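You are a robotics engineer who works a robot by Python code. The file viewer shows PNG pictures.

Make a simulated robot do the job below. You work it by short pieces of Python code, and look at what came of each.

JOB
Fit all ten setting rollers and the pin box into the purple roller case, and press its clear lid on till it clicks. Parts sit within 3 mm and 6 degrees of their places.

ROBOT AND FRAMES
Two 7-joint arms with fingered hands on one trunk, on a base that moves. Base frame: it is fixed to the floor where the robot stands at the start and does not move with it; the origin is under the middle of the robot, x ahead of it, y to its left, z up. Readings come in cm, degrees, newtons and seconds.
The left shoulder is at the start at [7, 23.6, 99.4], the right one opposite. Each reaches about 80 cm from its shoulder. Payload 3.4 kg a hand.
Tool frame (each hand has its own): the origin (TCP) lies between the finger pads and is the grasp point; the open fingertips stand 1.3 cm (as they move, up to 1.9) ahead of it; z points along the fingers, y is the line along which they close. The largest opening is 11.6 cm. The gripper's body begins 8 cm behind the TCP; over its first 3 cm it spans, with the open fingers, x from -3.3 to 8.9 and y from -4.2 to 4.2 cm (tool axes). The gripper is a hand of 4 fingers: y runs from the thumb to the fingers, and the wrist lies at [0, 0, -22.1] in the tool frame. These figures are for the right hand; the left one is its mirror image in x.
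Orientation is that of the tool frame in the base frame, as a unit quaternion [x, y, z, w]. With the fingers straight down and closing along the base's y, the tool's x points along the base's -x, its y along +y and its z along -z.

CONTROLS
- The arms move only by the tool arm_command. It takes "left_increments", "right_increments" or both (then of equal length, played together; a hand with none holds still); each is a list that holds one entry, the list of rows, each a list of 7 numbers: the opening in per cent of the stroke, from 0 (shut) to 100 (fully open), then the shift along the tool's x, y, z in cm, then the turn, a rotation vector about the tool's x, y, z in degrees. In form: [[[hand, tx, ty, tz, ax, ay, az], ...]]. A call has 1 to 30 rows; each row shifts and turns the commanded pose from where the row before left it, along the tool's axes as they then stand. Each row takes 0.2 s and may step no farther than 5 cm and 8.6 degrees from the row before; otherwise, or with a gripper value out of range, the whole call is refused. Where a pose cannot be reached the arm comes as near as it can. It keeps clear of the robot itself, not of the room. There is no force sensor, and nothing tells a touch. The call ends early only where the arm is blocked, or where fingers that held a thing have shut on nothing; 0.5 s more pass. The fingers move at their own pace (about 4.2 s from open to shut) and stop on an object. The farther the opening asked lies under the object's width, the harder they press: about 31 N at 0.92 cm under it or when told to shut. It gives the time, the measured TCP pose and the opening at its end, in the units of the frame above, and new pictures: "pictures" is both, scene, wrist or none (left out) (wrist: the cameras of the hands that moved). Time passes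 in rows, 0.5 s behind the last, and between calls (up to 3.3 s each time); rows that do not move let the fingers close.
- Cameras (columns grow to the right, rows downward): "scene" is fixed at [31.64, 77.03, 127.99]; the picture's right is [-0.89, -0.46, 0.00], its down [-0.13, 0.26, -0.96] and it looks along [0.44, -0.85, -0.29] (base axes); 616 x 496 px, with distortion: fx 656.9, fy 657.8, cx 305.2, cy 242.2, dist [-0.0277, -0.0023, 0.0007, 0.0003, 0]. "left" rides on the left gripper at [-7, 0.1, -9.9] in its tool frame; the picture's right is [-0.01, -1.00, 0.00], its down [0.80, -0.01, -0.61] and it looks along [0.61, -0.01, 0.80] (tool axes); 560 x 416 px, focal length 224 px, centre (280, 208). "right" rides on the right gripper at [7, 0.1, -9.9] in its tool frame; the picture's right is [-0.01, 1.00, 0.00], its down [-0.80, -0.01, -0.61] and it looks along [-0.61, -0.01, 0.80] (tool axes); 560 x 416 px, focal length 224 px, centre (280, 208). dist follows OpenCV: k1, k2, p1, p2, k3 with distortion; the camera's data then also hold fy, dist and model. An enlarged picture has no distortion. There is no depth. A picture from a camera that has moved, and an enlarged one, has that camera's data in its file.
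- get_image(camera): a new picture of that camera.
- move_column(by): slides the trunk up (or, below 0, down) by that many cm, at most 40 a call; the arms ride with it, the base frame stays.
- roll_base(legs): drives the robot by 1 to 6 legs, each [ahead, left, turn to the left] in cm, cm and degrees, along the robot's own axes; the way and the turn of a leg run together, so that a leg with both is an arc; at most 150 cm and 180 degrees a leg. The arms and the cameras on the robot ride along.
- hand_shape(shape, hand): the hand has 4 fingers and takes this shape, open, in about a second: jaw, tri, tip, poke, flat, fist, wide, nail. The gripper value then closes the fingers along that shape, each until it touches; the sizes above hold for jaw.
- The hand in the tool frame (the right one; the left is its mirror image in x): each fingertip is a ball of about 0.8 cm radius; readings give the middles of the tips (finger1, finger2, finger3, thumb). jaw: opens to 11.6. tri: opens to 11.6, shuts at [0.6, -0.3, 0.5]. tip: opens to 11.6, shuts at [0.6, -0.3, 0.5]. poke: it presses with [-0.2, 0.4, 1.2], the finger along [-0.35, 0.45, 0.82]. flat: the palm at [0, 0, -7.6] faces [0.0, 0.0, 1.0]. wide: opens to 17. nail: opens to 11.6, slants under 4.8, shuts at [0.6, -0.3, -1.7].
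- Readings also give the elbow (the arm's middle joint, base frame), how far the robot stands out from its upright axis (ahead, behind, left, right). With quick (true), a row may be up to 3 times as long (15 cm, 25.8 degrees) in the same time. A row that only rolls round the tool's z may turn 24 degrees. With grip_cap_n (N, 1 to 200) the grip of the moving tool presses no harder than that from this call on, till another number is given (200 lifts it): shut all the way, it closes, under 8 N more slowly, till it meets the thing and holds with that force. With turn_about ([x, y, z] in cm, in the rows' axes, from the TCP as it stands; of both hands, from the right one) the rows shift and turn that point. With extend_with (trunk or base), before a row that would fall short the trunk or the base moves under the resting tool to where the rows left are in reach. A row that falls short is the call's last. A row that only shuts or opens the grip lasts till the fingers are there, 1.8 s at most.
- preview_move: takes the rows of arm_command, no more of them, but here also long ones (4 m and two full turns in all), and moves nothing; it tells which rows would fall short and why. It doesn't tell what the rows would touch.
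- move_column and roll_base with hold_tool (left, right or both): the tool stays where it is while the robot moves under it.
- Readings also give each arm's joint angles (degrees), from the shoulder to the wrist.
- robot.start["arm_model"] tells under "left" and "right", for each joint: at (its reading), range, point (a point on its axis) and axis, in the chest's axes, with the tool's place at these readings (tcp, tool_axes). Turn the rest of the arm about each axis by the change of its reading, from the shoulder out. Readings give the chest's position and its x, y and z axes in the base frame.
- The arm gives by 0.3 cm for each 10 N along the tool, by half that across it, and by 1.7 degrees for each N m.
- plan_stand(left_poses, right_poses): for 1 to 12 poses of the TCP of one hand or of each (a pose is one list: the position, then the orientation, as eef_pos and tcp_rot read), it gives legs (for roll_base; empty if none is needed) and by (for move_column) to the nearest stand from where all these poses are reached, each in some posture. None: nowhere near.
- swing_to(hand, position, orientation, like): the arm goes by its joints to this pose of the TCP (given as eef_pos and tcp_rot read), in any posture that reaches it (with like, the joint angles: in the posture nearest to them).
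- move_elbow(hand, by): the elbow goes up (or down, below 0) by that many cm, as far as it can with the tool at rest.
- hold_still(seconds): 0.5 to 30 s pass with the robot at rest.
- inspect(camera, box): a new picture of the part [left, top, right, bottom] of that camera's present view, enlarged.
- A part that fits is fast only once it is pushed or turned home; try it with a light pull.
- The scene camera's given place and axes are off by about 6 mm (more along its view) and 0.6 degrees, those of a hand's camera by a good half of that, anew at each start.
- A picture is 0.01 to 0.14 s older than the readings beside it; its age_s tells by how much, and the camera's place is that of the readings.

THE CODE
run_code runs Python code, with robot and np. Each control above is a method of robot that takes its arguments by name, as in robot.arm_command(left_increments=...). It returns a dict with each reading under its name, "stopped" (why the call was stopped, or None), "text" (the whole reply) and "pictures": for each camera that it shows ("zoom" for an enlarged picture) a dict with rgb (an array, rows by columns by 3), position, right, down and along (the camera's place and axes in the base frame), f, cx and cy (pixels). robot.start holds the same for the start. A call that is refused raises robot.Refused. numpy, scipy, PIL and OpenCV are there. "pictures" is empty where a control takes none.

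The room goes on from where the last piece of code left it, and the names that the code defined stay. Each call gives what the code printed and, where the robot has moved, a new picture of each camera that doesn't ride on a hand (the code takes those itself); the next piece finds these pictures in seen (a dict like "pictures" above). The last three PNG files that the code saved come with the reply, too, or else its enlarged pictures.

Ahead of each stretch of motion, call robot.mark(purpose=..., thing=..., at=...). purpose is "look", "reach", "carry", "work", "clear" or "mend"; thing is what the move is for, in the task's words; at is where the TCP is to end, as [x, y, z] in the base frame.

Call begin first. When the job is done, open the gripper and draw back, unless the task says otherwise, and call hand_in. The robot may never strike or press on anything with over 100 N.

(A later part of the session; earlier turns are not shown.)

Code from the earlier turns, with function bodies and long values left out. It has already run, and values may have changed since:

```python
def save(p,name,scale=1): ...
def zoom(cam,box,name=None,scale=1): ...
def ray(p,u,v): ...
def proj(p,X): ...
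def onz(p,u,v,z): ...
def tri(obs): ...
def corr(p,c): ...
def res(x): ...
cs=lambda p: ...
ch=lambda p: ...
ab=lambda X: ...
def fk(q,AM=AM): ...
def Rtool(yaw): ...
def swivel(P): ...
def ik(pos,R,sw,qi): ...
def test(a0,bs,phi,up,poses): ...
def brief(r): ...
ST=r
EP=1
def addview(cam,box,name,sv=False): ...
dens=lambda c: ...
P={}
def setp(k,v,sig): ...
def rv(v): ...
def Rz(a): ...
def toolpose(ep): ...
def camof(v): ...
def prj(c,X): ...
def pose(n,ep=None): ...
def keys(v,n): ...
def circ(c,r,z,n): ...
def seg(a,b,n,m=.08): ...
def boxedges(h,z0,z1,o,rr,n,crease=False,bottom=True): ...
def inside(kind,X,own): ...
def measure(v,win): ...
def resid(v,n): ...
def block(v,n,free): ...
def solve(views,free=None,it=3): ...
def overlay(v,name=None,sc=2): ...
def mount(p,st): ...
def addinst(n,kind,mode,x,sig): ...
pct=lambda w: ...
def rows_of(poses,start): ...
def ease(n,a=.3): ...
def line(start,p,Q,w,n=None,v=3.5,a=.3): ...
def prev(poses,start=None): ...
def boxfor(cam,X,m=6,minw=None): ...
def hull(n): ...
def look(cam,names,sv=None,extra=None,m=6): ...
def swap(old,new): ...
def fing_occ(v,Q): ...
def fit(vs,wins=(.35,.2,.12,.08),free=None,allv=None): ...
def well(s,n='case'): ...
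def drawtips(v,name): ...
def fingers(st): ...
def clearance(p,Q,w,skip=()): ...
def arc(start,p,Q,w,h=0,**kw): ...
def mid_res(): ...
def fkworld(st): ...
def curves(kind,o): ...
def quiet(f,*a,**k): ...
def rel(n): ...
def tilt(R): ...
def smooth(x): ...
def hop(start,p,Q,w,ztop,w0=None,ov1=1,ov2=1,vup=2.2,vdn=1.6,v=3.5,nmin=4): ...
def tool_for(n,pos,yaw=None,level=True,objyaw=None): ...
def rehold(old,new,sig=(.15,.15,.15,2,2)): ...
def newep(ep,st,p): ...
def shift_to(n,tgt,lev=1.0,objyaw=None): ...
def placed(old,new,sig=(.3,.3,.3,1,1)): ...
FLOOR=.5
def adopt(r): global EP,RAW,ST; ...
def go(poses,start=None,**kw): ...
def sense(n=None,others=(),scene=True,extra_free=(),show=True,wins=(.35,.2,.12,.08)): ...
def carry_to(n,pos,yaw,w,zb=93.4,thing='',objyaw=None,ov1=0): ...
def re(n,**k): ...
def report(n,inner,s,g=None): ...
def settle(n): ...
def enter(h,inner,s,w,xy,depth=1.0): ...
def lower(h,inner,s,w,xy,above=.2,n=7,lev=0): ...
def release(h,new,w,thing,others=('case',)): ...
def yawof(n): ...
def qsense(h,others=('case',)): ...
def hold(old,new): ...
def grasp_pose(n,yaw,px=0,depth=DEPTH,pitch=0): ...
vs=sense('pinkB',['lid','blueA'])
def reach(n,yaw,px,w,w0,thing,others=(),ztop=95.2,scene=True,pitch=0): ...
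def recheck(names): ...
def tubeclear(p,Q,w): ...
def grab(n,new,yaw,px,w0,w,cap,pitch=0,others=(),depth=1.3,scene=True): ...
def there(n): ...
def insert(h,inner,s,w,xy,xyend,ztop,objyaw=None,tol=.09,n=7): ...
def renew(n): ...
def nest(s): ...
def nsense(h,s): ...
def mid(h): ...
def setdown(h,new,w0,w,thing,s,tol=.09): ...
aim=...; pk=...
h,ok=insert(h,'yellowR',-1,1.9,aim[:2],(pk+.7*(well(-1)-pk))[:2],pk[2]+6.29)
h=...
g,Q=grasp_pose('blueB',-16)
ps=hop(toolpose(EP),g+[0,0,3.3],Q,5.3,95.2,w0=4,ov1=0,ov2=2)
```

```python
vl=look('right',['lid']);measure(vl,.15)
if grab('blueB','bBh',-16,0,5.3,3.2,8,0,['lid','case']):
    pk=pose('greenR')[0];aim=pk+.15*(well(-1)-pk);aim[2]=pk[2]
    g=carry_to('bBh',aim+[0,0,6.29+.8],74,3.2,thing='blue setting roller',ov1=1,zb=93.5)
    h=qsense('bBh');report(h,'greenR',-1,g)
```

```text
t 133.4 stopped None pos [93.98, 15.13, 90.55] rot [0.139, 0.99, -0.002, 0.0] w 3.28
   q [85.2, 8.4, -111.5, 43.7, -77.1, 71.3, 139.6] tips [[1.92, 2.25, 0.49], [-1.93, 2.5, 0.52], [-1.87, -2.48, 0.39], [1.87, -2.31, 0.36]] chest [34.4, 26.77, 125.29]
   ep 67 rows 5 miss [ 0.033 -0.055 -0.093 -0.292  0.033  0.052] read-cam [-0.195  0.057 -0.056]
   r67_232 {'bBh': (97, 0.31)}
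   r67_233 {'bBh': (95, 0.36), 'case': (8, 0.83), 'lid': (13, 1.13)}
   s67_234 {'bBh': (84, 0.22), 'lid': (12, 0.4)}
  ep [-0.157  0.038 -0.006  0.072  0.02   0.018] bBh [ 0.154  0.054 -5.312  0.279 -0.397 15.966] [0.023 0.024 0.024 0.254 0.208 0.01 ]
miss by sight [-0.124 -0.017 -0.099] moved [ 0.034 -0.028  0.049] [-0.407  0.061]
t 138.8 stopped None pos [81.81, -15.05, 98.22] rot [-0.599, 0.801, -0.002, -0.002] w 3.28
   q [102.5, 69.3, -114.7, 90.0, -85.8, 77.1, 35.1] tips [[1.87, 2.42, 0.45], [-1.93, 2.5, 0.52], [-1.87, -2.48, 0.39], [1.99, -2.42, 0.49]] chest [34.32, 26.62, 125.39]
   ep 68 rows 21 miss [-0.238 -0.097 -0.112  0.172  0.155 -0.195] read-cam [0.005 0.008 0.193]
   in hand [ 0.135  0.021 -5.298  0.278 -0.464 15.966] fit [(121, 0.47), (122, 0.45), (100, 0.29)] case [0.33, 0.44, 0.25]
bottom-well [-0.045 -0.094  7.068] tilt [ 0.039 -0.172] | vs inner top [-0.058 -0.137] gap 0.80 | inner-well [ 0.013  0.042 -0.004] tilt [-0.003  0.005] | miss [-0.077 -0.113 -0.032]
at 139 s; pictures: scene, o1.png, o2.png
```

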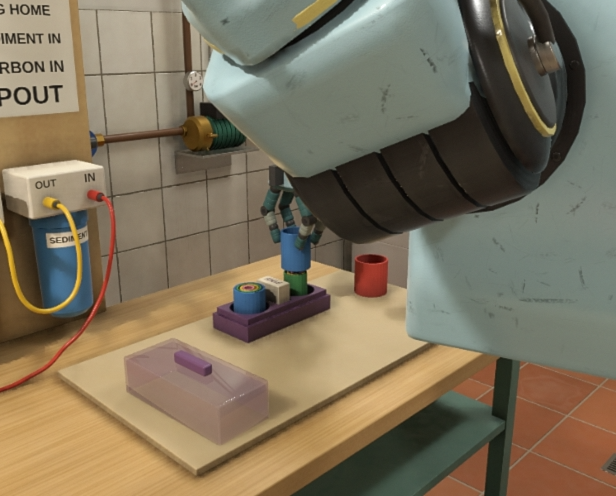

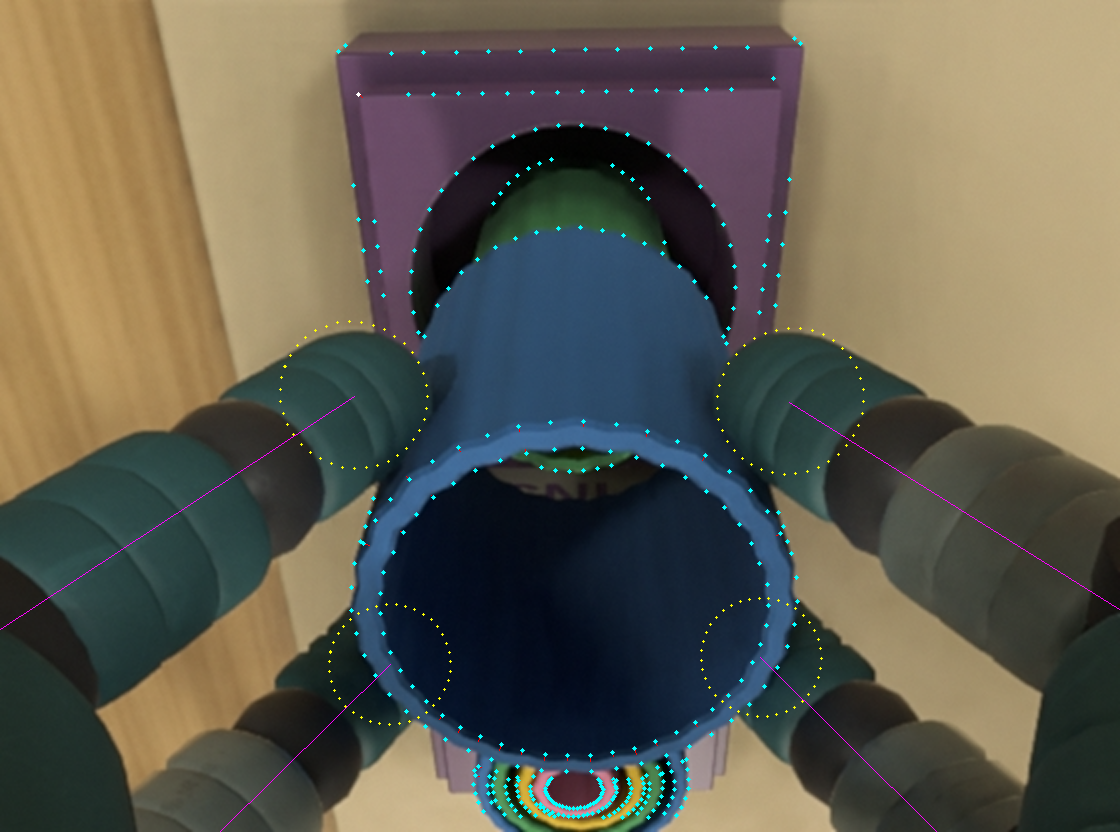

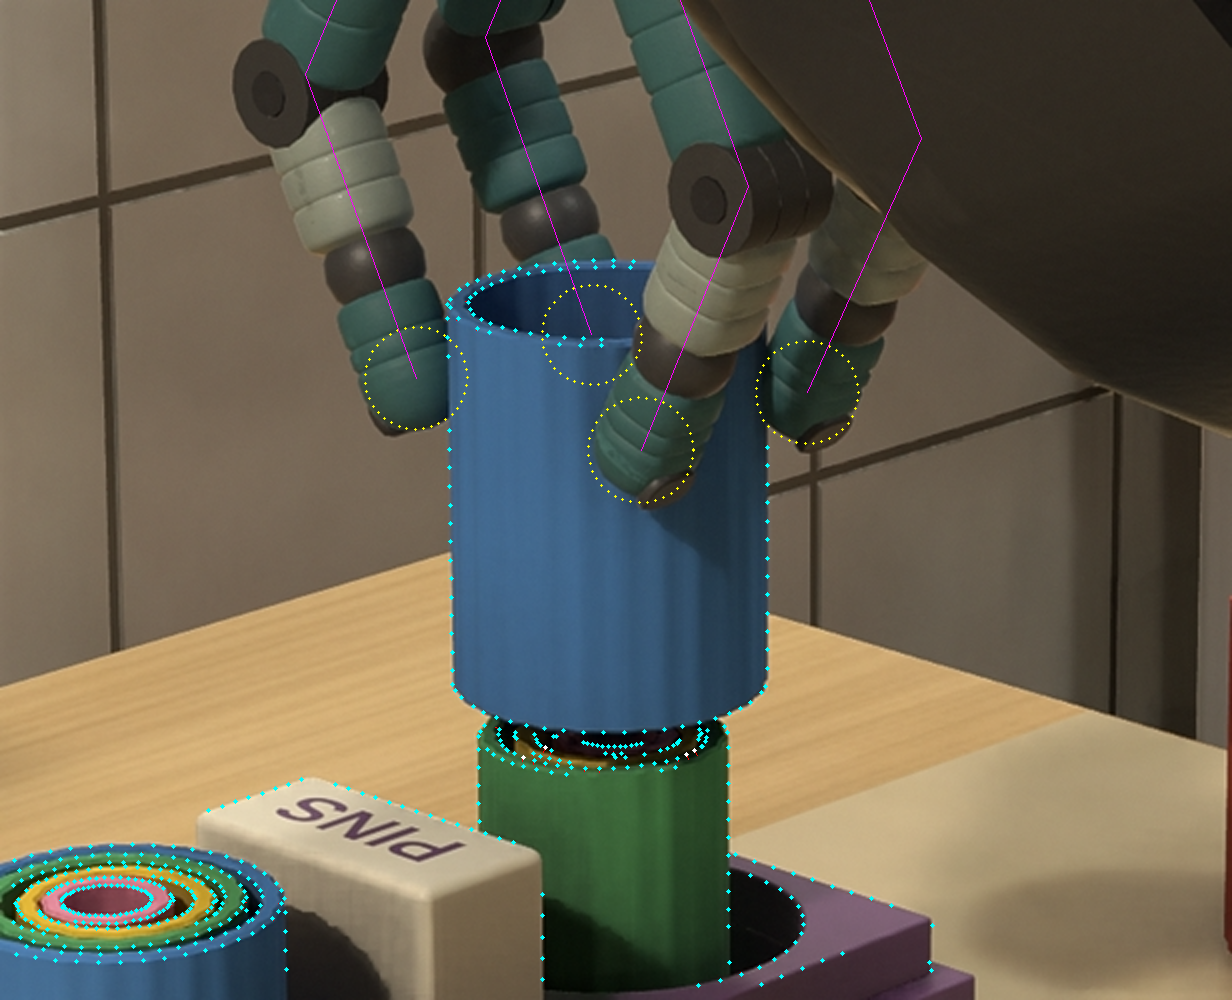

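```python
h,ok=insert(h,'greenR',-1,3.2,aim[:2],(pk+.7*(well(-1)-pk))[:2],pk[2]+6.29);print(ok)
if ok:
    h=nsense(h,-1);setdown(h,'blueR',3.2,5.2,'blue setting roller',-1)
```

```text
t 139.6 stopped None pos [82.03, -14.89, 97.78] rot [-0.599, 0.801, -0.001, -0.002] w 3.28
   q [102.0, 68.9, -114.7, 89.8, -85.9, 76.6, 35.4] tips [[1.87, 2.42, 0.45], [-1.93, 2.5, 0.52], [-1.87, -2.48, 0.39], [1.99, -2.42, 0.49]] chest [34.32, 26.62, 125.39]
   ep 69 rows 2 miss [ 0.014  0.107 -0.084  0.089  0.063 -0.027] read-cam [ 0.001 -0.034  0.139]
   in hand [ 0.128  0.02  -5.287  0.253 -0.485 15.966] fit [(121, 0.49), (120, 0.51), (100, 0.29)] case [0.31, 0.46, 0.38]
bottom-well [0.019 0.078 6.73 ] tilt [ 0.12  -0.221] | vs inner top [0.006 0.036] gap 0.46 | inner-well [ 0.013  0.042 -0.004] tilt [-0.003  0.005] | miss [0.026 0.066 0.033]
t 140.5 stopped None pos [81.97, -14.95, 96.53] rot [-0.599, 0.801, -0.002, -0.002] w 3.28
   q [100.5, 68.5, -115.0, 89.3, -86.2, 74.8, 35.3] tips [[1.87, 2.42, 0.45], [-1.93, 2.5, 0.52], [-1.87, -2.48, 0.39], [1.99, -2.42, 0.49]] chest [34.32, 26.62, 125.39]
   ep 70 rows 3 miss [ 0.076  0.035  0.014  0.001 -0.124  0.032] read-cam [-0.142 -0.058  0.003]
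   in hand [ 0.133  0.019 -5.279  0.246 -0.52  15.966] fit [(121, 0.61), (122, 0.58), (100, 0.31)] case [0.4, 0.38, 0.43]
bottom-well [0.002 0.032 5.504] tilt [ 0.09  -0.173] | vs inner top [-0.01  -0.012] gap -0.77 | inner-well [ 0.013  0.042 -0.004] tilt [-0.003  0.005] | miss [-0.014 -0.013  0.01 ]
t 142.2 stopped None pos [82.06, -14.97, 91.46] rot [-0.599, 0.801, -0.001, -0.002] w 3.28
   q [93.8, 65.8, -116.1, 85.9, -87.0, 67.6, 35.0] tips [[1.87, 2.42, 0.45], [-1.93, 2.5, 0.52], [-1.87, -2.48, 0.39], [1.99, -2.42, 0.49]] chest [34.32, 26.62, 125.4]
   ep 71 rows 7 miss [ 0.054  0.005  0.084  0.124 -0.133  0.015] read-cam [-0.017 -0.015  0.057]
   in hand [ 0.153  0.02  -5.287  0.258 -0.826 15.966] fit [(106, 0.44), (104, 0.39), (59, 0.35)] case [0.4, 0.5, 0.44]
bottom-well [0.054 0.091 0.38 ] tilt [ 0.013 -0.534] | vs inner top [ 0.042 -0.006] gap -5.89 | inner-well [ 0.013  0.042 -0.004] tilt [-0.003  0.005] | miss [0.044 0.053 0.088]
True
   nest {'pinkR': [-0.16, -0.07], 'yellowR': [-0.06, 0.01], 'greenR': [0.03, 0.0]}
   dz 0.38 d [-0.06  -0.049]
t 142.7 stopped None pos [81.99, -15.12, 91.04] rot [-0.599, 0.801, -0.001, -0.002] w 3.28
   q [93.3, 65.6, -116.1, 85.4, -86.9, 67.1, 34.7] tips [[1.87, 2.42, 0.45], [-1.93, 2.5, 0.52], [-1.87, -2.48, 0.39], [1.99, -2.42, 0.49]] chest [34.33, 26.62, 125.39]
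   ep 72 rows 1 miss [ 0.022 -0.173  0.007  0.08   0.061  0.017] read-cam [-0.057  0.006 -0.038]
   nest {'pinkR': [-0.15, -0.07], 'yellowR': [-0.05, 0.02], 'greenR': [0.04, 0.01]}
   dz 0.03 d [-0.082  0.079]
t 143.3 stopped None pos [82.06, -14.98, 91.12] rot [-0.599, 0.801, -0.002, -0.002] w 3.3
   q [93.4, 65.8, -116.2, 85.8, -87.1, 67.1, 35.0] tips [[1.87, 2.42, 0.45], [-1.93, 2.5, 0.52], [-1.87, -2.48, 0.39], [1.97, -2.31, 0.4]] chest [34.32, 26.62, 125.39]
   ep 73 rows 1 miss [-0.01  -0.052 -0.017  0.107 -0.229  0.121] read-cam [0.043 0.05  0.082]
   nest {'pinkR': [-0.15, -0.07], 'yellowR': [-0.05, 0.02], 'greenR': [0.03, 0.01]}
   dz 0.01 d [ 0.009 -0.024]
   held at [-0.009  0.024  0.01 ]
t 144.3 stopped None pos [82.06, -14.97, 91.13] rot [-0.599, 0.801, -0.002, -0.002] w 5.15
   q [93.4, 65.8, -116.2, 85.8, -87.1, 67.1, 35.0] tips [[1.83, 3.3, 0.42], [-1.87, 3.35, 0.53], [-1.94, -3.37, 0.39], [1.85, -3.39, 0.47]] chest [34.32, 26.63, 125.4]
   ep 74 rows 1 miss [ 0.019 -0.084  0.013  0.132 -0.133  0.037] read-cam [0.042 0.06  0.072]
blueR [ 82.02  -14.83   85.726   0.042  -0.01   -0.   ]
blueR rests [-0.019  0.042 -0.013]
at 144 s; pictures: scene, o1.png, o2.png
```

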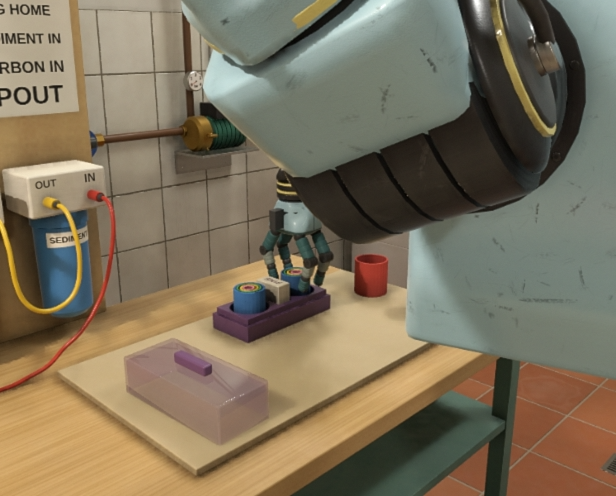

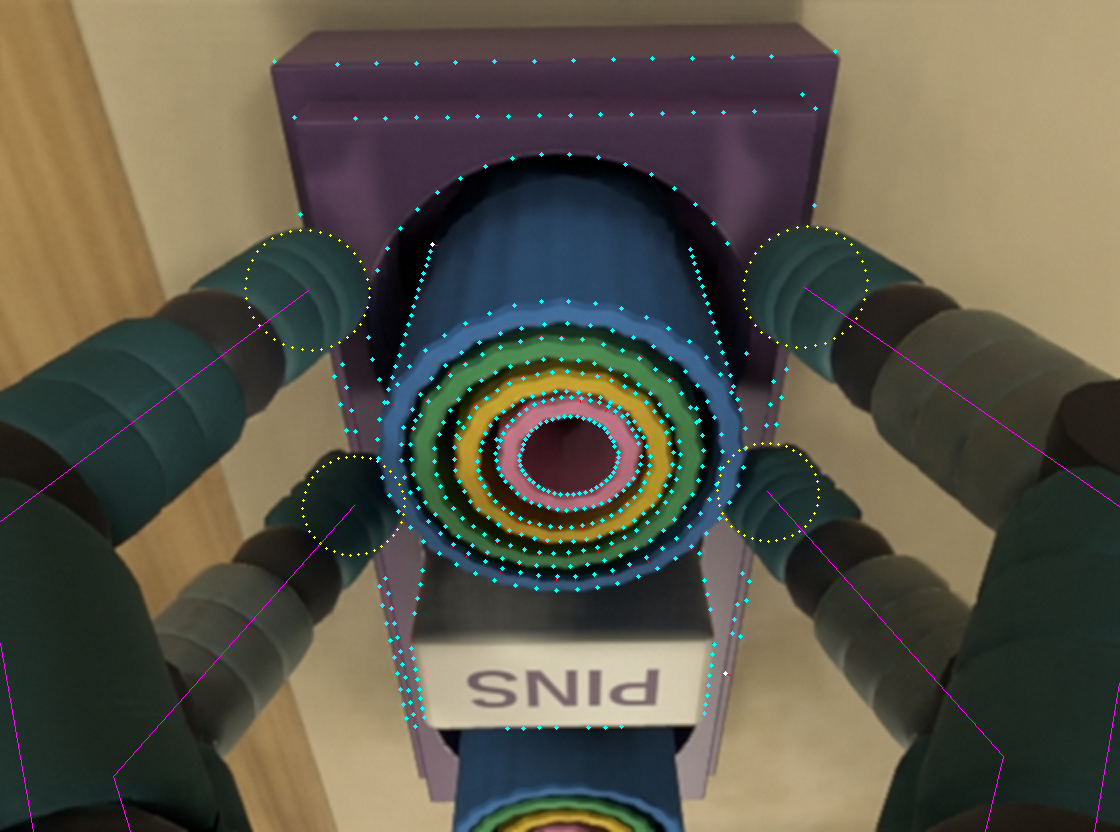

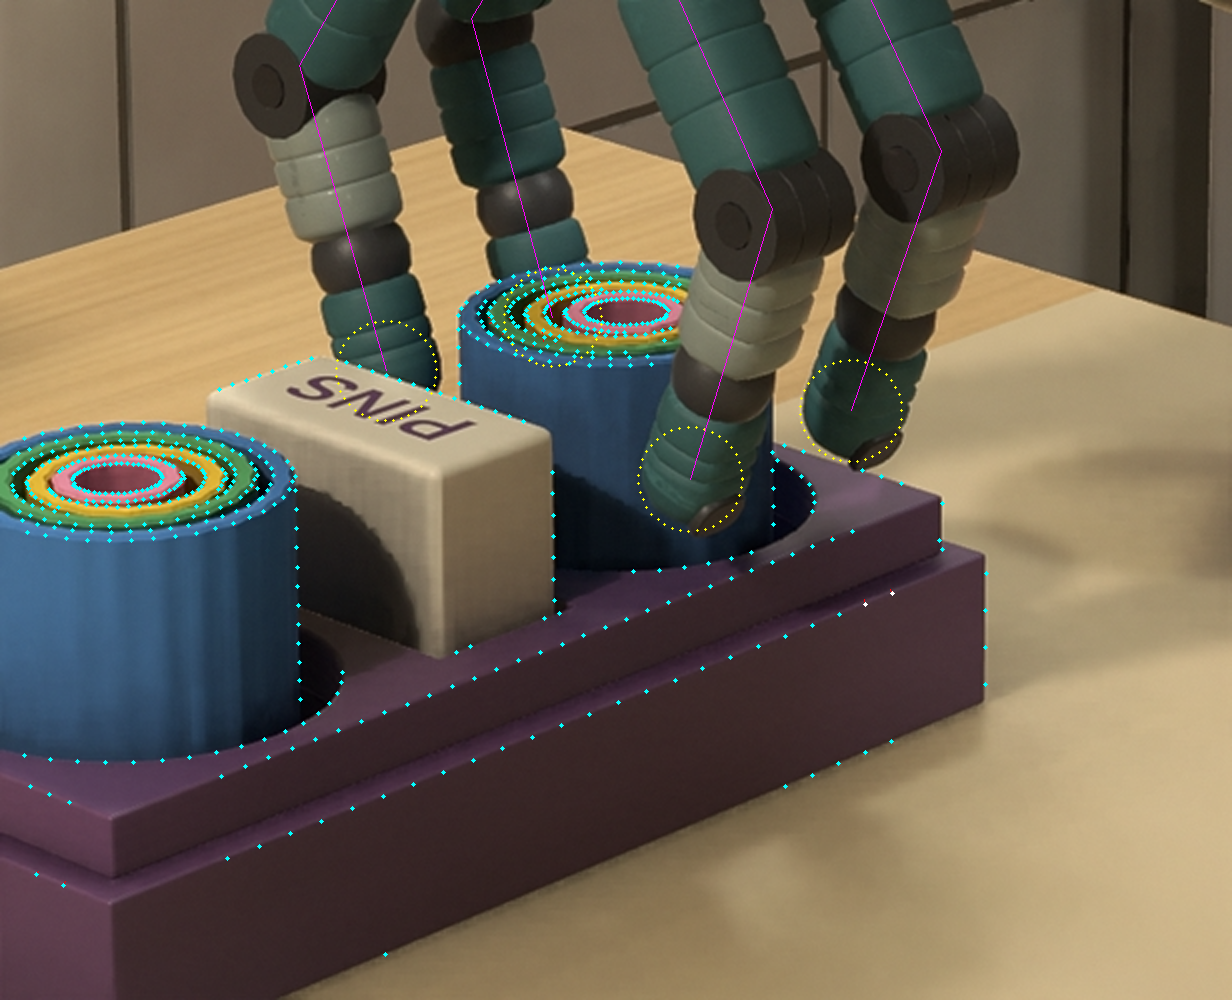

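```python
reach('redB',74,0,6.4,5.2,'red setting roller',['case','redA'])
for n in nest(-1):renew(n)
quiet(recheck,nest(-1));print({n:(pose(n)[0]-well(-1)).round(2) for n in nest(-1)})
if there('redB') and grab('redB','rBh',74,0,6.4,4.4,8,0,['case','redA']):
    pk=pose('blueR')[0];aim=pk+.3*(well(-1)-pk);aim[2]=pk[2]
    g=carry_to('rBh',aim+[0,0,6.29+.8],74,4.4,thing='red setting roller',ov1=1)
    h=qsense('rBh');report(h,'blueR',-1,g)
```

```text
clearance {'redB': 0.61}
t 147.0 stopped None pos [73.79, -28.61, 94.11] rot [-0.603, 0.798, -0.002, -0.001] w 6.3
   q [95.9, 87.5, -112.2, 85.7, -88.7, 73.6, 13.2] tips [[1.91, 4.04, 0.42], [-1.9, 4.03, 0.55], [-1.91, -4.0, 0.43], [1.99, -3.99, 0.41]] chest [34.27, 26.58, 125.4]
   ep 75 rows 10 miss [ 0.006 -0.165  0.052 -0.112 -0.132  0.314] read-cam [-0.078  0.03   0.059]
   r75_259 {'redB': (150, 0.35)}
   r75_260 {'redA': (83, 0.28), 'redB': (150, 0.29), 'blueL': (5, 0.85), 'blueR': (23, 0.77), 'case': (83, 0.28), 'boxC': (33, 0.39)}
   s75_261 {'redB': (143, 0.36), 'case': (16, 0.16)}
  ep [-0.059  0.061  0.084 -0.155  0.079 -0.048] redB [ 73.862 -28.475   0.   ] None
miss [-0.053 -0.104  3.436]
{'pinkR': array([-0.15, -0.06,  0.5 ]), 'yellowR': array([-0.06,  0.03,  0.5 ]), 'greenR': array([0.02, 0.04, 0.51]), 'blueR': array([-0.01,  0.04,  0.48])}
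t 149.5 stopped None pos [73.89, -28.32, 90.46] rot [-0.603, 0.797, 0.0, 0.001] w 4.51
   q [91.2, 84.7, -114.2, 82.8, -86.7, 67.0, 12.7] tips [[1.96, 3.01, 0.37], [-1.94, 2.87, 0.49], [-1.88, -2.97, 0.33], [1.95, -3.14, 0.44]] chest [34.27, 26.58, 125.39]
   ep 76 rows 5 miss [ 0.135  0.015 -0.218  0.292 -0.199  0.331] read-cam [-0.108  0.139 -0.021]
   r76_267 {'rBh': (128, 0.38), 'case': (11, 0.3)}
   r76_268 {'redA': (67, 0.3), 'rBh': (127, 0.34), 'case': (26, 0.52), 'boxC': (5, 0.2)}
   s76_269 {'rBh': (110, 0.31), 'case': (16, 0.15)}
  ep [-0.09   0.089  0.008 -0.13   0.07  -0.104] rBh [ -0.049  -0.015  -5.227   0.053  -0.343 -74.276] [0.015 0.014 0.016 0.171 0.153 0.01 ]
miss by sight [ 0.045  0.105 -0.21 ] moved [0.058 0.068 0.023] [-0.172 -0.507]
t 152.4 stopped None pos [82.05, -15.0, 98.01] rot [-0.599, 0.8, 0.001, -0.002] w 4.53
   q [100.7, 68.9, -112.5, 89.4, -86.1, 77.8, 35.1] tips [[1.96, 3.01, 0.37], [-1.94, 2.87, 0.49], [-1.88, -2.97, 0.33], [2.03, -3.04, 0.34]] chest [34.3, 26.61, 125.34]
   ep 77 rows 12 miss [ 0.117 -0.129 -0.097  0.192  0.181 -0.212] read-cam [-0.098 -0.105  0.066]
   in hand [ -0.08   -0.044  -5.206  -0.357  -0.01  -74.276] fit [(128, 0.57), (128, 0.58), (108, 0.25)] case [0.12, 0.35, 0.49]
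bottom-well [ 0.096 -0.151  7.082] tilt [-0.068  0.202] | vs inner top [ 0.11 -0.19] gap 0.82 | inner-well [-0.014  0.039 -0.015] tilt [0.002 0.008] | miss [ 0.108 -0.161 -0.014]
at 152 s; pictures: scene, o1.png, o2.png
```

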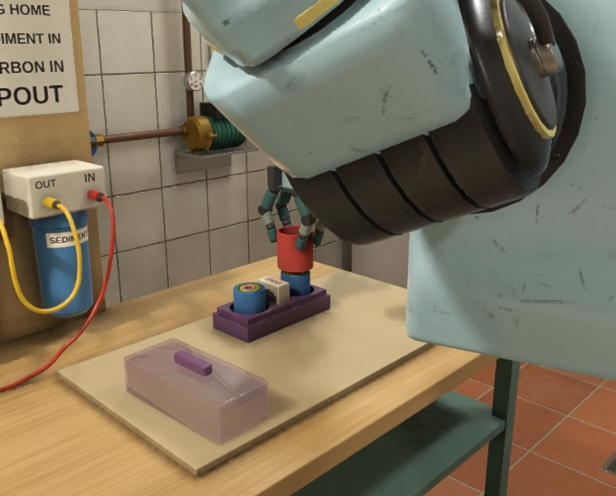

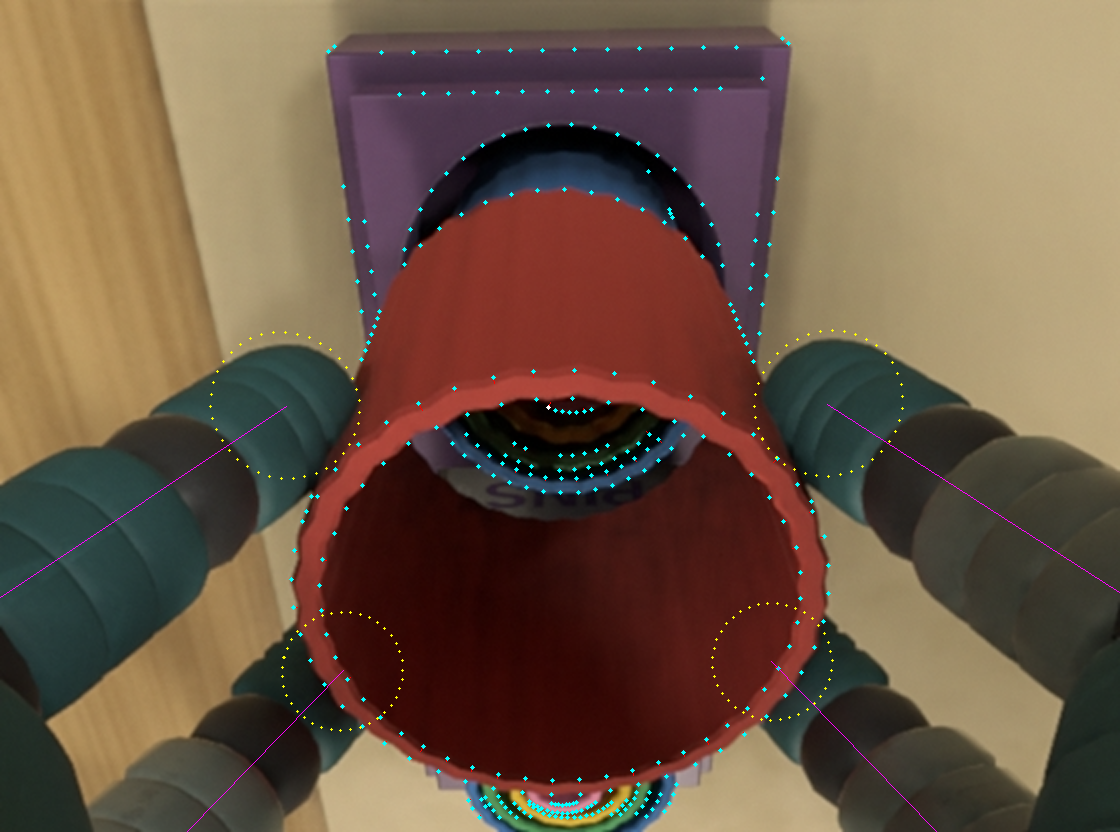

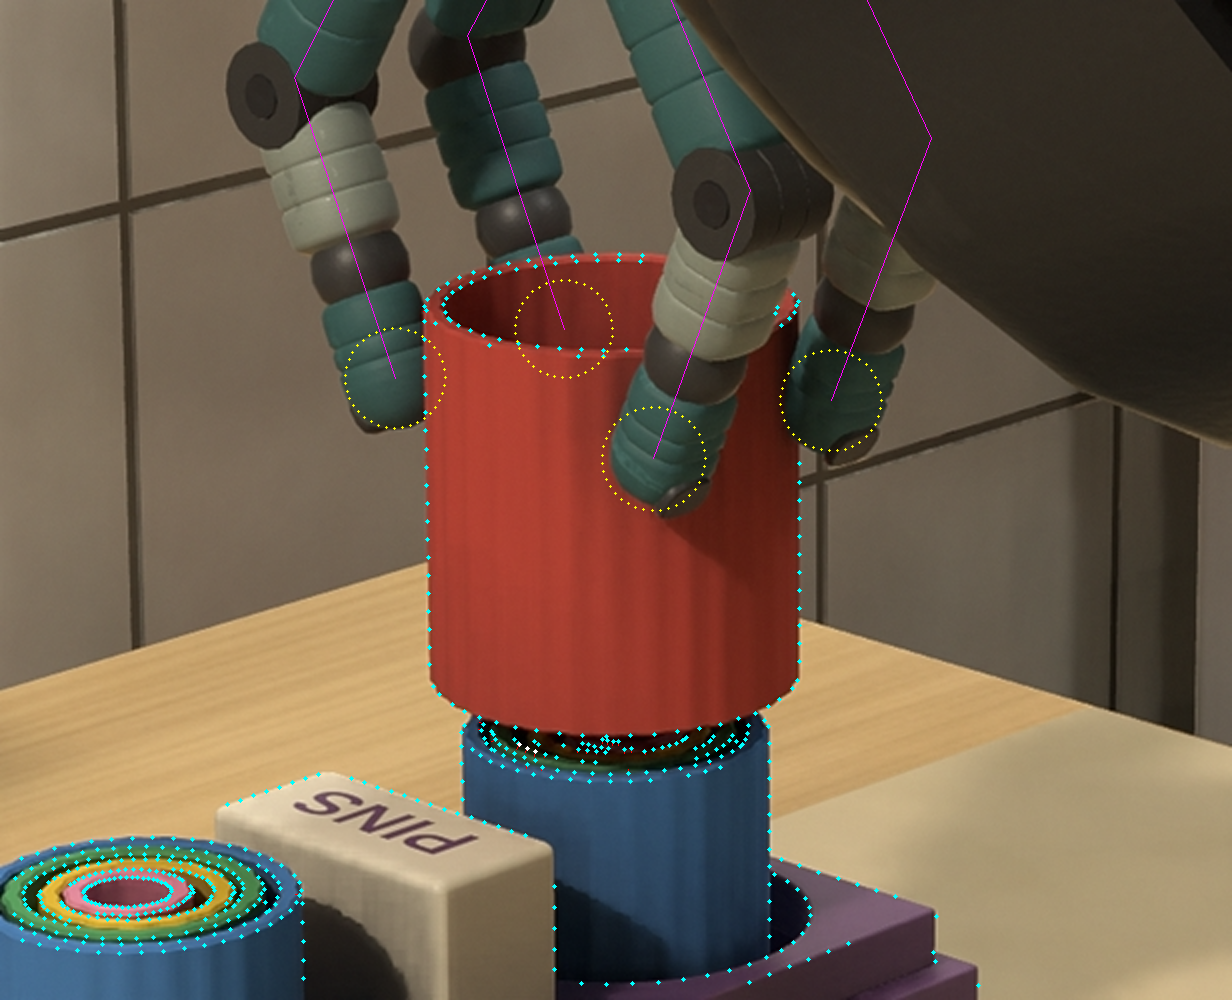

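```python
def insert_red(h,inner,s,aim,pk):
    ZT=P['zm'][0]+P['cdim'][2];w_=well(s)[:2]
    h,ok=insert(h,inner,s,4.4,aim[:2],None,pk[2]+6.29)
    if not ok:return h,ok
    p=pose(h,EP)[0];x=p[:2]+.8*(w_-p[:2])
    g,Q=shift_to(h,[x[0],x[1],ZT+.4],0);go(line(toolpose(EP),g,Q,4.4,n=3));h=qsense(h);report(h,inner,s,g)
    return insert(h,inner,s,4.4,w_,w_,ZT,n=4)
h,ok=insert_red(h,'blueR',-1,aim,pk);print(ok)
```

```text
t 153.2 stopped None pos [82.02, -14.87, 97.6] rot [-0.599, 0.8, 0.001, -0.002] w 4.53
   q [100.3, 68.9, -112.6, 89.7, -86.3, 77.2, 35.5] tips [[1.96, 3.01, 0.37], [-1.94, 2.87, 0.49], [-1.88, -2.97, 0.33], [2.03, -3.04, 0.34]] chest [34.31, 26.62, 125.34]
   ep 78 rows 2 miss [-0.081  0.035 -0.097  0.096 -0.127 -0.049] read-cam [ 0.051 -0.129  0.077]
   in hand [ -0.083  -0.043  -5.206  -0.369   0.018 -74.276] fit [(128, 0.55), (128, 0.55), (110, 0.28)] case [0.15, 0.29, 0.57]
bottom-well [0.029 0.033 6.653] tilt [-0.174  0.206] | vs inner top [ 0.043 -0.006] gap 0.39 | inner-well [-0.014  0.039 -0.015] tilt [0.002 0.008] | miss [ 0.015  0.033 -0.021]
t 154.1 stopped None pos [81.91, -14.71, 96.56] rot [-0.599, 0.8, 0.001, -0.002] w 4.53
   q [99.1, 68.9, -112.9, 89.7, -86.7, 75.7, 35.6] tips [[1.96, 3.01, 0.37], [-1.94, 2.87, 0.49], [-1.88, -2.97, 0.33], [2.03, -3.04, 0.34]] chest [34.32, 26.62, 125.34]
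   ep 79 rows 3 miss [-0.233 -0.062  0.092 -0.023 -0.026 -0.072] read-cam [0.105 0.099 0.048]
   in hand [ -0.076  -0.046  -5.203  -0.365  -0.057 -74.276] fit [(127, 0.56), (127, 0.57), (108, 0.43)] case [0.39, 0.38, 0.5]
bottom-well [-0.111  0.041  5.669] tilt [-0.068  0.319] | vs inner top [-0.097  0.005] gap -0.59 | inner-well [-0.014  0.039 -0.015] tilt [0.002 0.008] | miss [-0.107  0.023  0.191]
t 155.0 stopped None pos [82.15, -14.73, 94.49] rot [-0.599, 0.8, 0.001, -0.002] w 4.53
   q [96.2, 67.5, -113.4, 87.8, -86.9, 72.7, 35.2] tips [[1.96, 3.01, 0.37], [-1.94, 2.87, 0.49], [-1.88, -2.97, 0.33], [2.03, -3.04, 0.34]] chest [34.33, 26.62, 125.34]
   ep 80 rows 3 miss [ 0.142 -0.08   0.028  0.184 -0.052 -0.126] read-cam [-0.013  0.106  0.069]
   in hand [ -0.09   -0.031  -5.21   -0.254   0.103 -74.276] fit [(125, 0.56), (127, 0.55), (99, 0.36)] case [0.36, 0.42, 0.46]
bottom-well [0.063 0.004 3.488] tilt [0.014 0.367] | vs inner top [ 0.077 -0.018] gap -2.77 | inner-well [-0.014  0.039 -0.015] tilt [0.002 0.008] | miss [ 0.097 -0.002  0.044]
t 156.2 stopped None pos [81.99, -14.86, 93.1] rot [-0.599, 0.8, 0.001, -0.002] w 4.53
   q [96.2, 66.8, -115.9, 87.2, -86.5, 70.1, 35.1] tips [[1.91, 2.96, 0.38], [-1.94, 2.87, 0.49], [-1.9, -3.06, 0.47], [1.9, -3.06, 0.46]] chest [34.32, 26.62, 125.42]
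   ep 81 rows 3 miss [-0.078 -0.136 -0.069  0.105 -0.01  -0.055] read-cam [-0.005  0.037 -0.031]
   in hand [ -0.154  -0.015  -5.237   0.389   0.827 -74.276] fit [(111, 0.53), (111, 0.52), (81, 0.41)] case [0.62, 0.41, 0.41]
bottom-well [-0.067 -0.112  2.191] tilt [0.792 0.833] | vs inner top [ 0.003 -0.092] gap -4.07 | inner-well [-0.014  0.039 -0.015] tilt [0.002 0.008] | miss [-0.055 -0.061 -0.032]
t 157.7 stopped None pos [82.26, -14.63, 91.07] rot [-0.599, 0.8, 0.001, -0.002] w 4.54
   q [93.5, 65.0, -116.2, 85.3, -86.6, 67.4, 35.1] tips [[1.95, 3.05, 0.35], [-1.9, 2.83, 0.38], [-1.91, -3.06, 0.37], [1.9, -3.06, 0.46]] chest [34.31, 26.62, 125.42]
   ep 82 rows 4 miss [ 0.041  0.131 -0.047  0.099 -0.036  0.023] read-cam [ 0.134 -0.051 -0.159]
   in hand [ -0.095  -0.013  -5.191   0.188  -0.157 -74.276] fit [(107, 0.59), (106, 0.61), (63, 0.29)] case [0.35, 0.44, 0.5]
bottom-well [0.127 0.17  0.227] tilt [ 0.362 -0.007] | vs inner top [0.179 0.13 ] gap -6.03 | inner-well [-0.014  0.039 -0.015] tilt [0.002 0.008] | miss [ 0.116  0.117 -0.119]
True
at 158 s; pictures: scene, o1.png, o2.png
```

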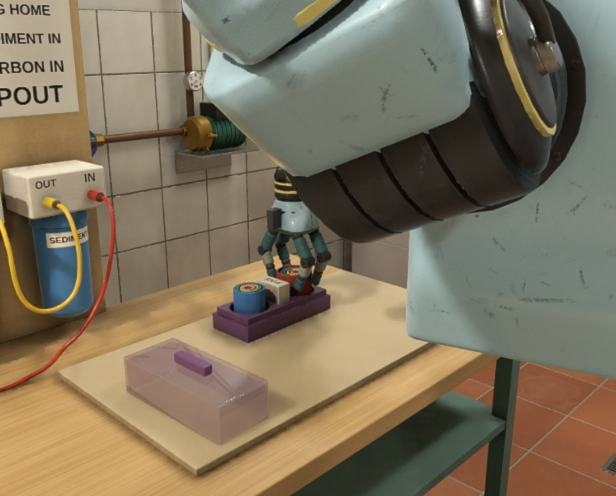

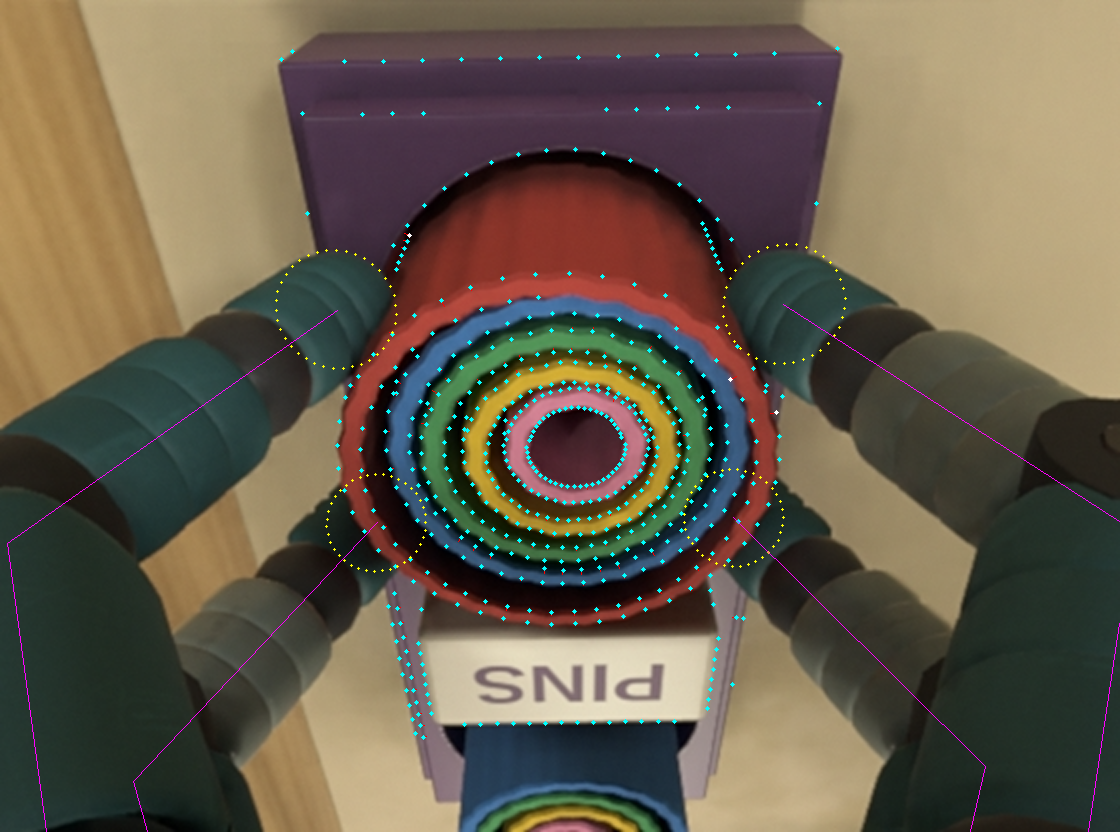

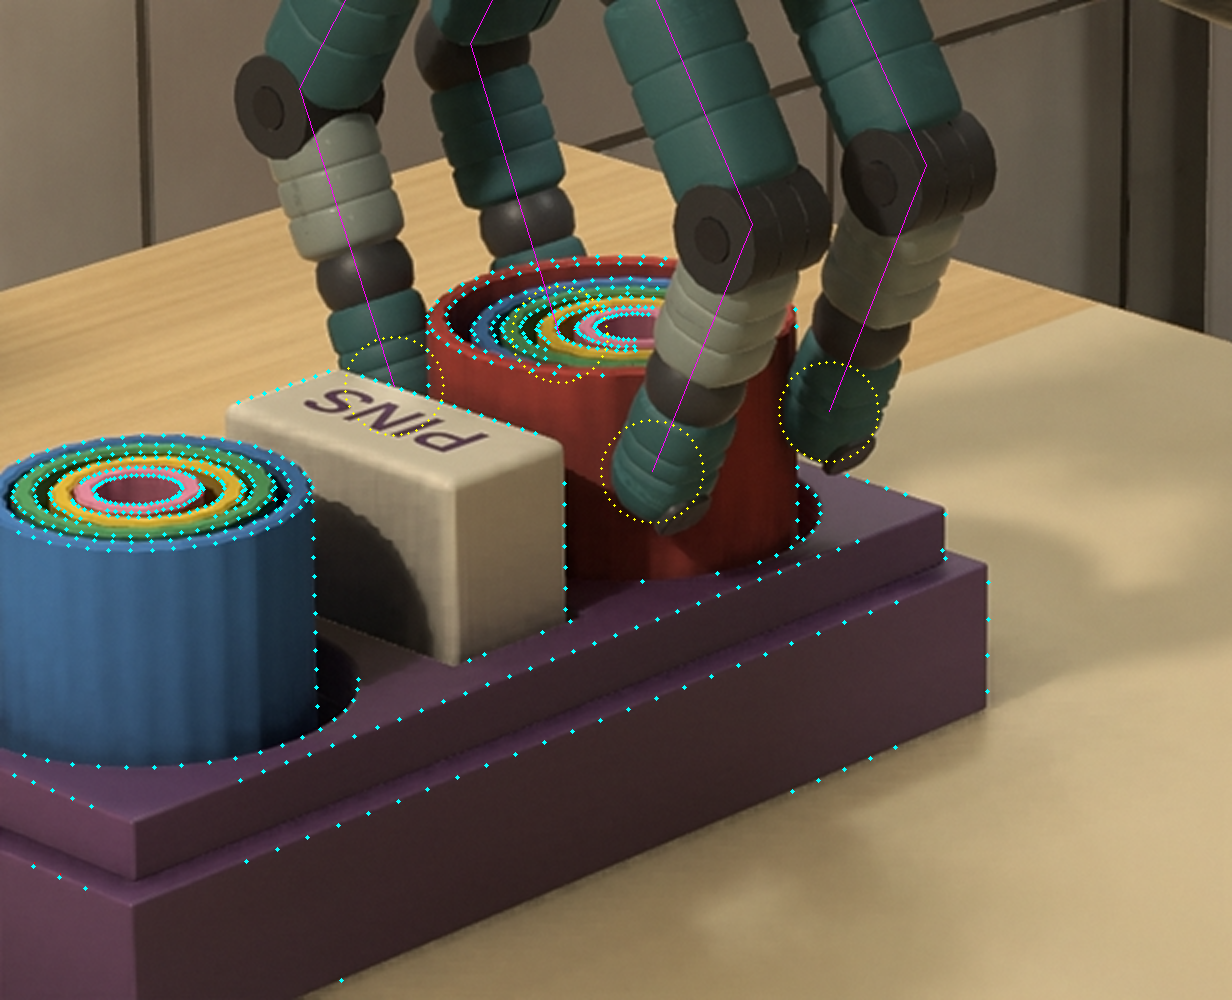

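```python
h=nsense(h,-1);setdown(h,'redR',4.4,6.3,'red setting roller',-1,tol=.12)
def reach(n,yaw,px,w,w0,thing,others=(),ztop=95.2,scene=True,pitch=0):
    g,Q=grasp_pose(n,yaw,px,pitch=pitch);cl=clearance(g,Q,w);print('clearance',cl)
    assert min(cl.values())>.35
    ps=hop(toolpose(EP),g+[0,0,3.3],Q,w,ztop,w0=w0,ov1=0,ov2=2)
    nx=hop((g,Q),well(1)+[0,0,13],Q,w,98.8)
    tx=prev(ps+[(g,Q,w)]+nx)['text'];print(tx);assert tx.startswith('every'),tx
    robot.mark(purpose='reach',thing=thing,at=g.tolist())
    go(ps);vs=sense(n,list(others),scene=scene);print('miss',toolpose(EP)[0]-g)
reach('redA',74,0,6.4,6.3,'red setting roller',['case'],scene=False)
print(ST['right_elbow'])
def survey():
    ns=nest(1)+nest(-1)+['boxC'];old=P['case'].copy()
    for n in ns+['case']:renew(n)
    vs=[look('scene',[n],m=25) for n in(nest(1)[-1],nest(-1)[-1])]+[look('scene',['case'],extra=[well(0)+[0,0,8]])]
    quiet(fit,vs,wins=(.2,.1,.08),free=ns+['case']);print('case moved',P['case']-old)
    for n in ns:print(' ',n,(pose(n)[0]-well(1 if n[-1]=='L' else -1 if n[-1]=='R' else 0)-[0,0,FLOOR]).round(2))
    return vs
vs=survey();save(vs[2]['p'],'o2.png',2)
```

```text
nest {'pinkR': [-0.15, -0.07], 'yellowR': [-0.05, 0.01], 'greenR': [0.04, 0.0], 'blueR': [-0.02, 0.04]}
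   dz 0.22 d [-0.159 -0.161]
t 158.3 stopped None pos [82.02, -14.61, 90.95] rot [-0.599, 0.8, 0.001, -0.002] w 4.52
   q [93.3, 65.4, -116.3, 85.7, -86.8, 67.0, 35.1] tips [[1.93, 3.02, 0.39], [-1.9, 2.83, 0.38], [-1.88, -3.01, 0.56], [1.93, -2.96, 0.41]] chest [34.32, 26.62, 125.42]
   ep 83 rows 1 miss [-0.07   0.07   0.046  0.091 -0.076  0.102] read-cam [ 0.008  0.05  -0.067]
   nest {'pinkR': [-0.15, -0.06], 'yellowR': [-0.05, 0.02], 'greenR': [0.04, 0.02], 'blueR': [-0.01, 0.05]}
   dz 0.02 d [-0.028 -0.118]
t 158.8 stopped None pos [81.98, -14.76, 91.01] rot [-0.599, 0.8, 0.0, -0.001] w 4.52
   q [93.2, 65.4, -116.2, 85.4, -86.7, 67.0, 34.9] tips [[1.93, 3.02, 0.39], [-1.9, 2.83, 0.38], [-1.88, -3.01, 0.56], [1.93, -2.96, 0.41]] chest [34.31, 26.63, 125.42]
   ep 84 rows 1 miss [-0.135 -0.099 -0.034  0.142 -0.129 -0.025] read-cam [0.103 0.103 0.072]
   nest {'pinkR': [-0.15, -0.06], 'yellowR': [-0.06, 0.03], 'greenR': [0.03, 0.02], 'blueR': [-0.01, 0.05]}
   dz -0.0 d [-0.001  0.016]
   held at [ 0.001 -0.016 -0.   ]
t 159.9 stopped None pos [81.97, -14.76, 90.96] rot [-0.599, 0.8, 0.001, -0.002] w 6.21
   q [93.2, 65.4, -116.3, 85.4, -86.7, 66.9, 34.9] tips [[1.89, 3.91, 0.42], [-1.91, 3.82, 0.55], [-1.94, -3.9, 0.48], [1.92, -4.0, 0.38]] chest [34.31, 26.63, 125.41]
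   ep 85 rows 1 miss [-0.154 -0.068 -0.054  0.115 -0.033  0.052] read-cam [0.1   0.106 0.075]
redR [ 82.031 -14.941  85.727  -0.283  -0.015   0.   ]
redR rests [-0.007 -0.039 -0.014]
clearance {'redA': 0.61}
Traceback (most recent call last):
  File "code59", line 11, in <module>
    reach('redA',74,0,6.4,6.3,'red setting roller',['case'],scene=False)
    ~~~~~^^^^^^^^^^^^^^^^^^^^^^^^^^^^^^^^^^^^^^^^^^^^^^^^^^^^^^^^^^^^^^^
  File "code59", line 8, in reach
    tx=prev(ps+[(g,Q,w)]+nx)['text'];print(tx);assert tx.startswith('every'),tx
       ~~~~^^^^^^^^^^^^^^^^^
  File "code13", line 23, in prev
    r=robot.preview_move(right_increments=[rows_of(poses,start or toolpose(EP))]);return r
Refused: the rows must be a list of 1 to 30 entries
at 160 s; pictures: scene, o1.png, o2.png
```

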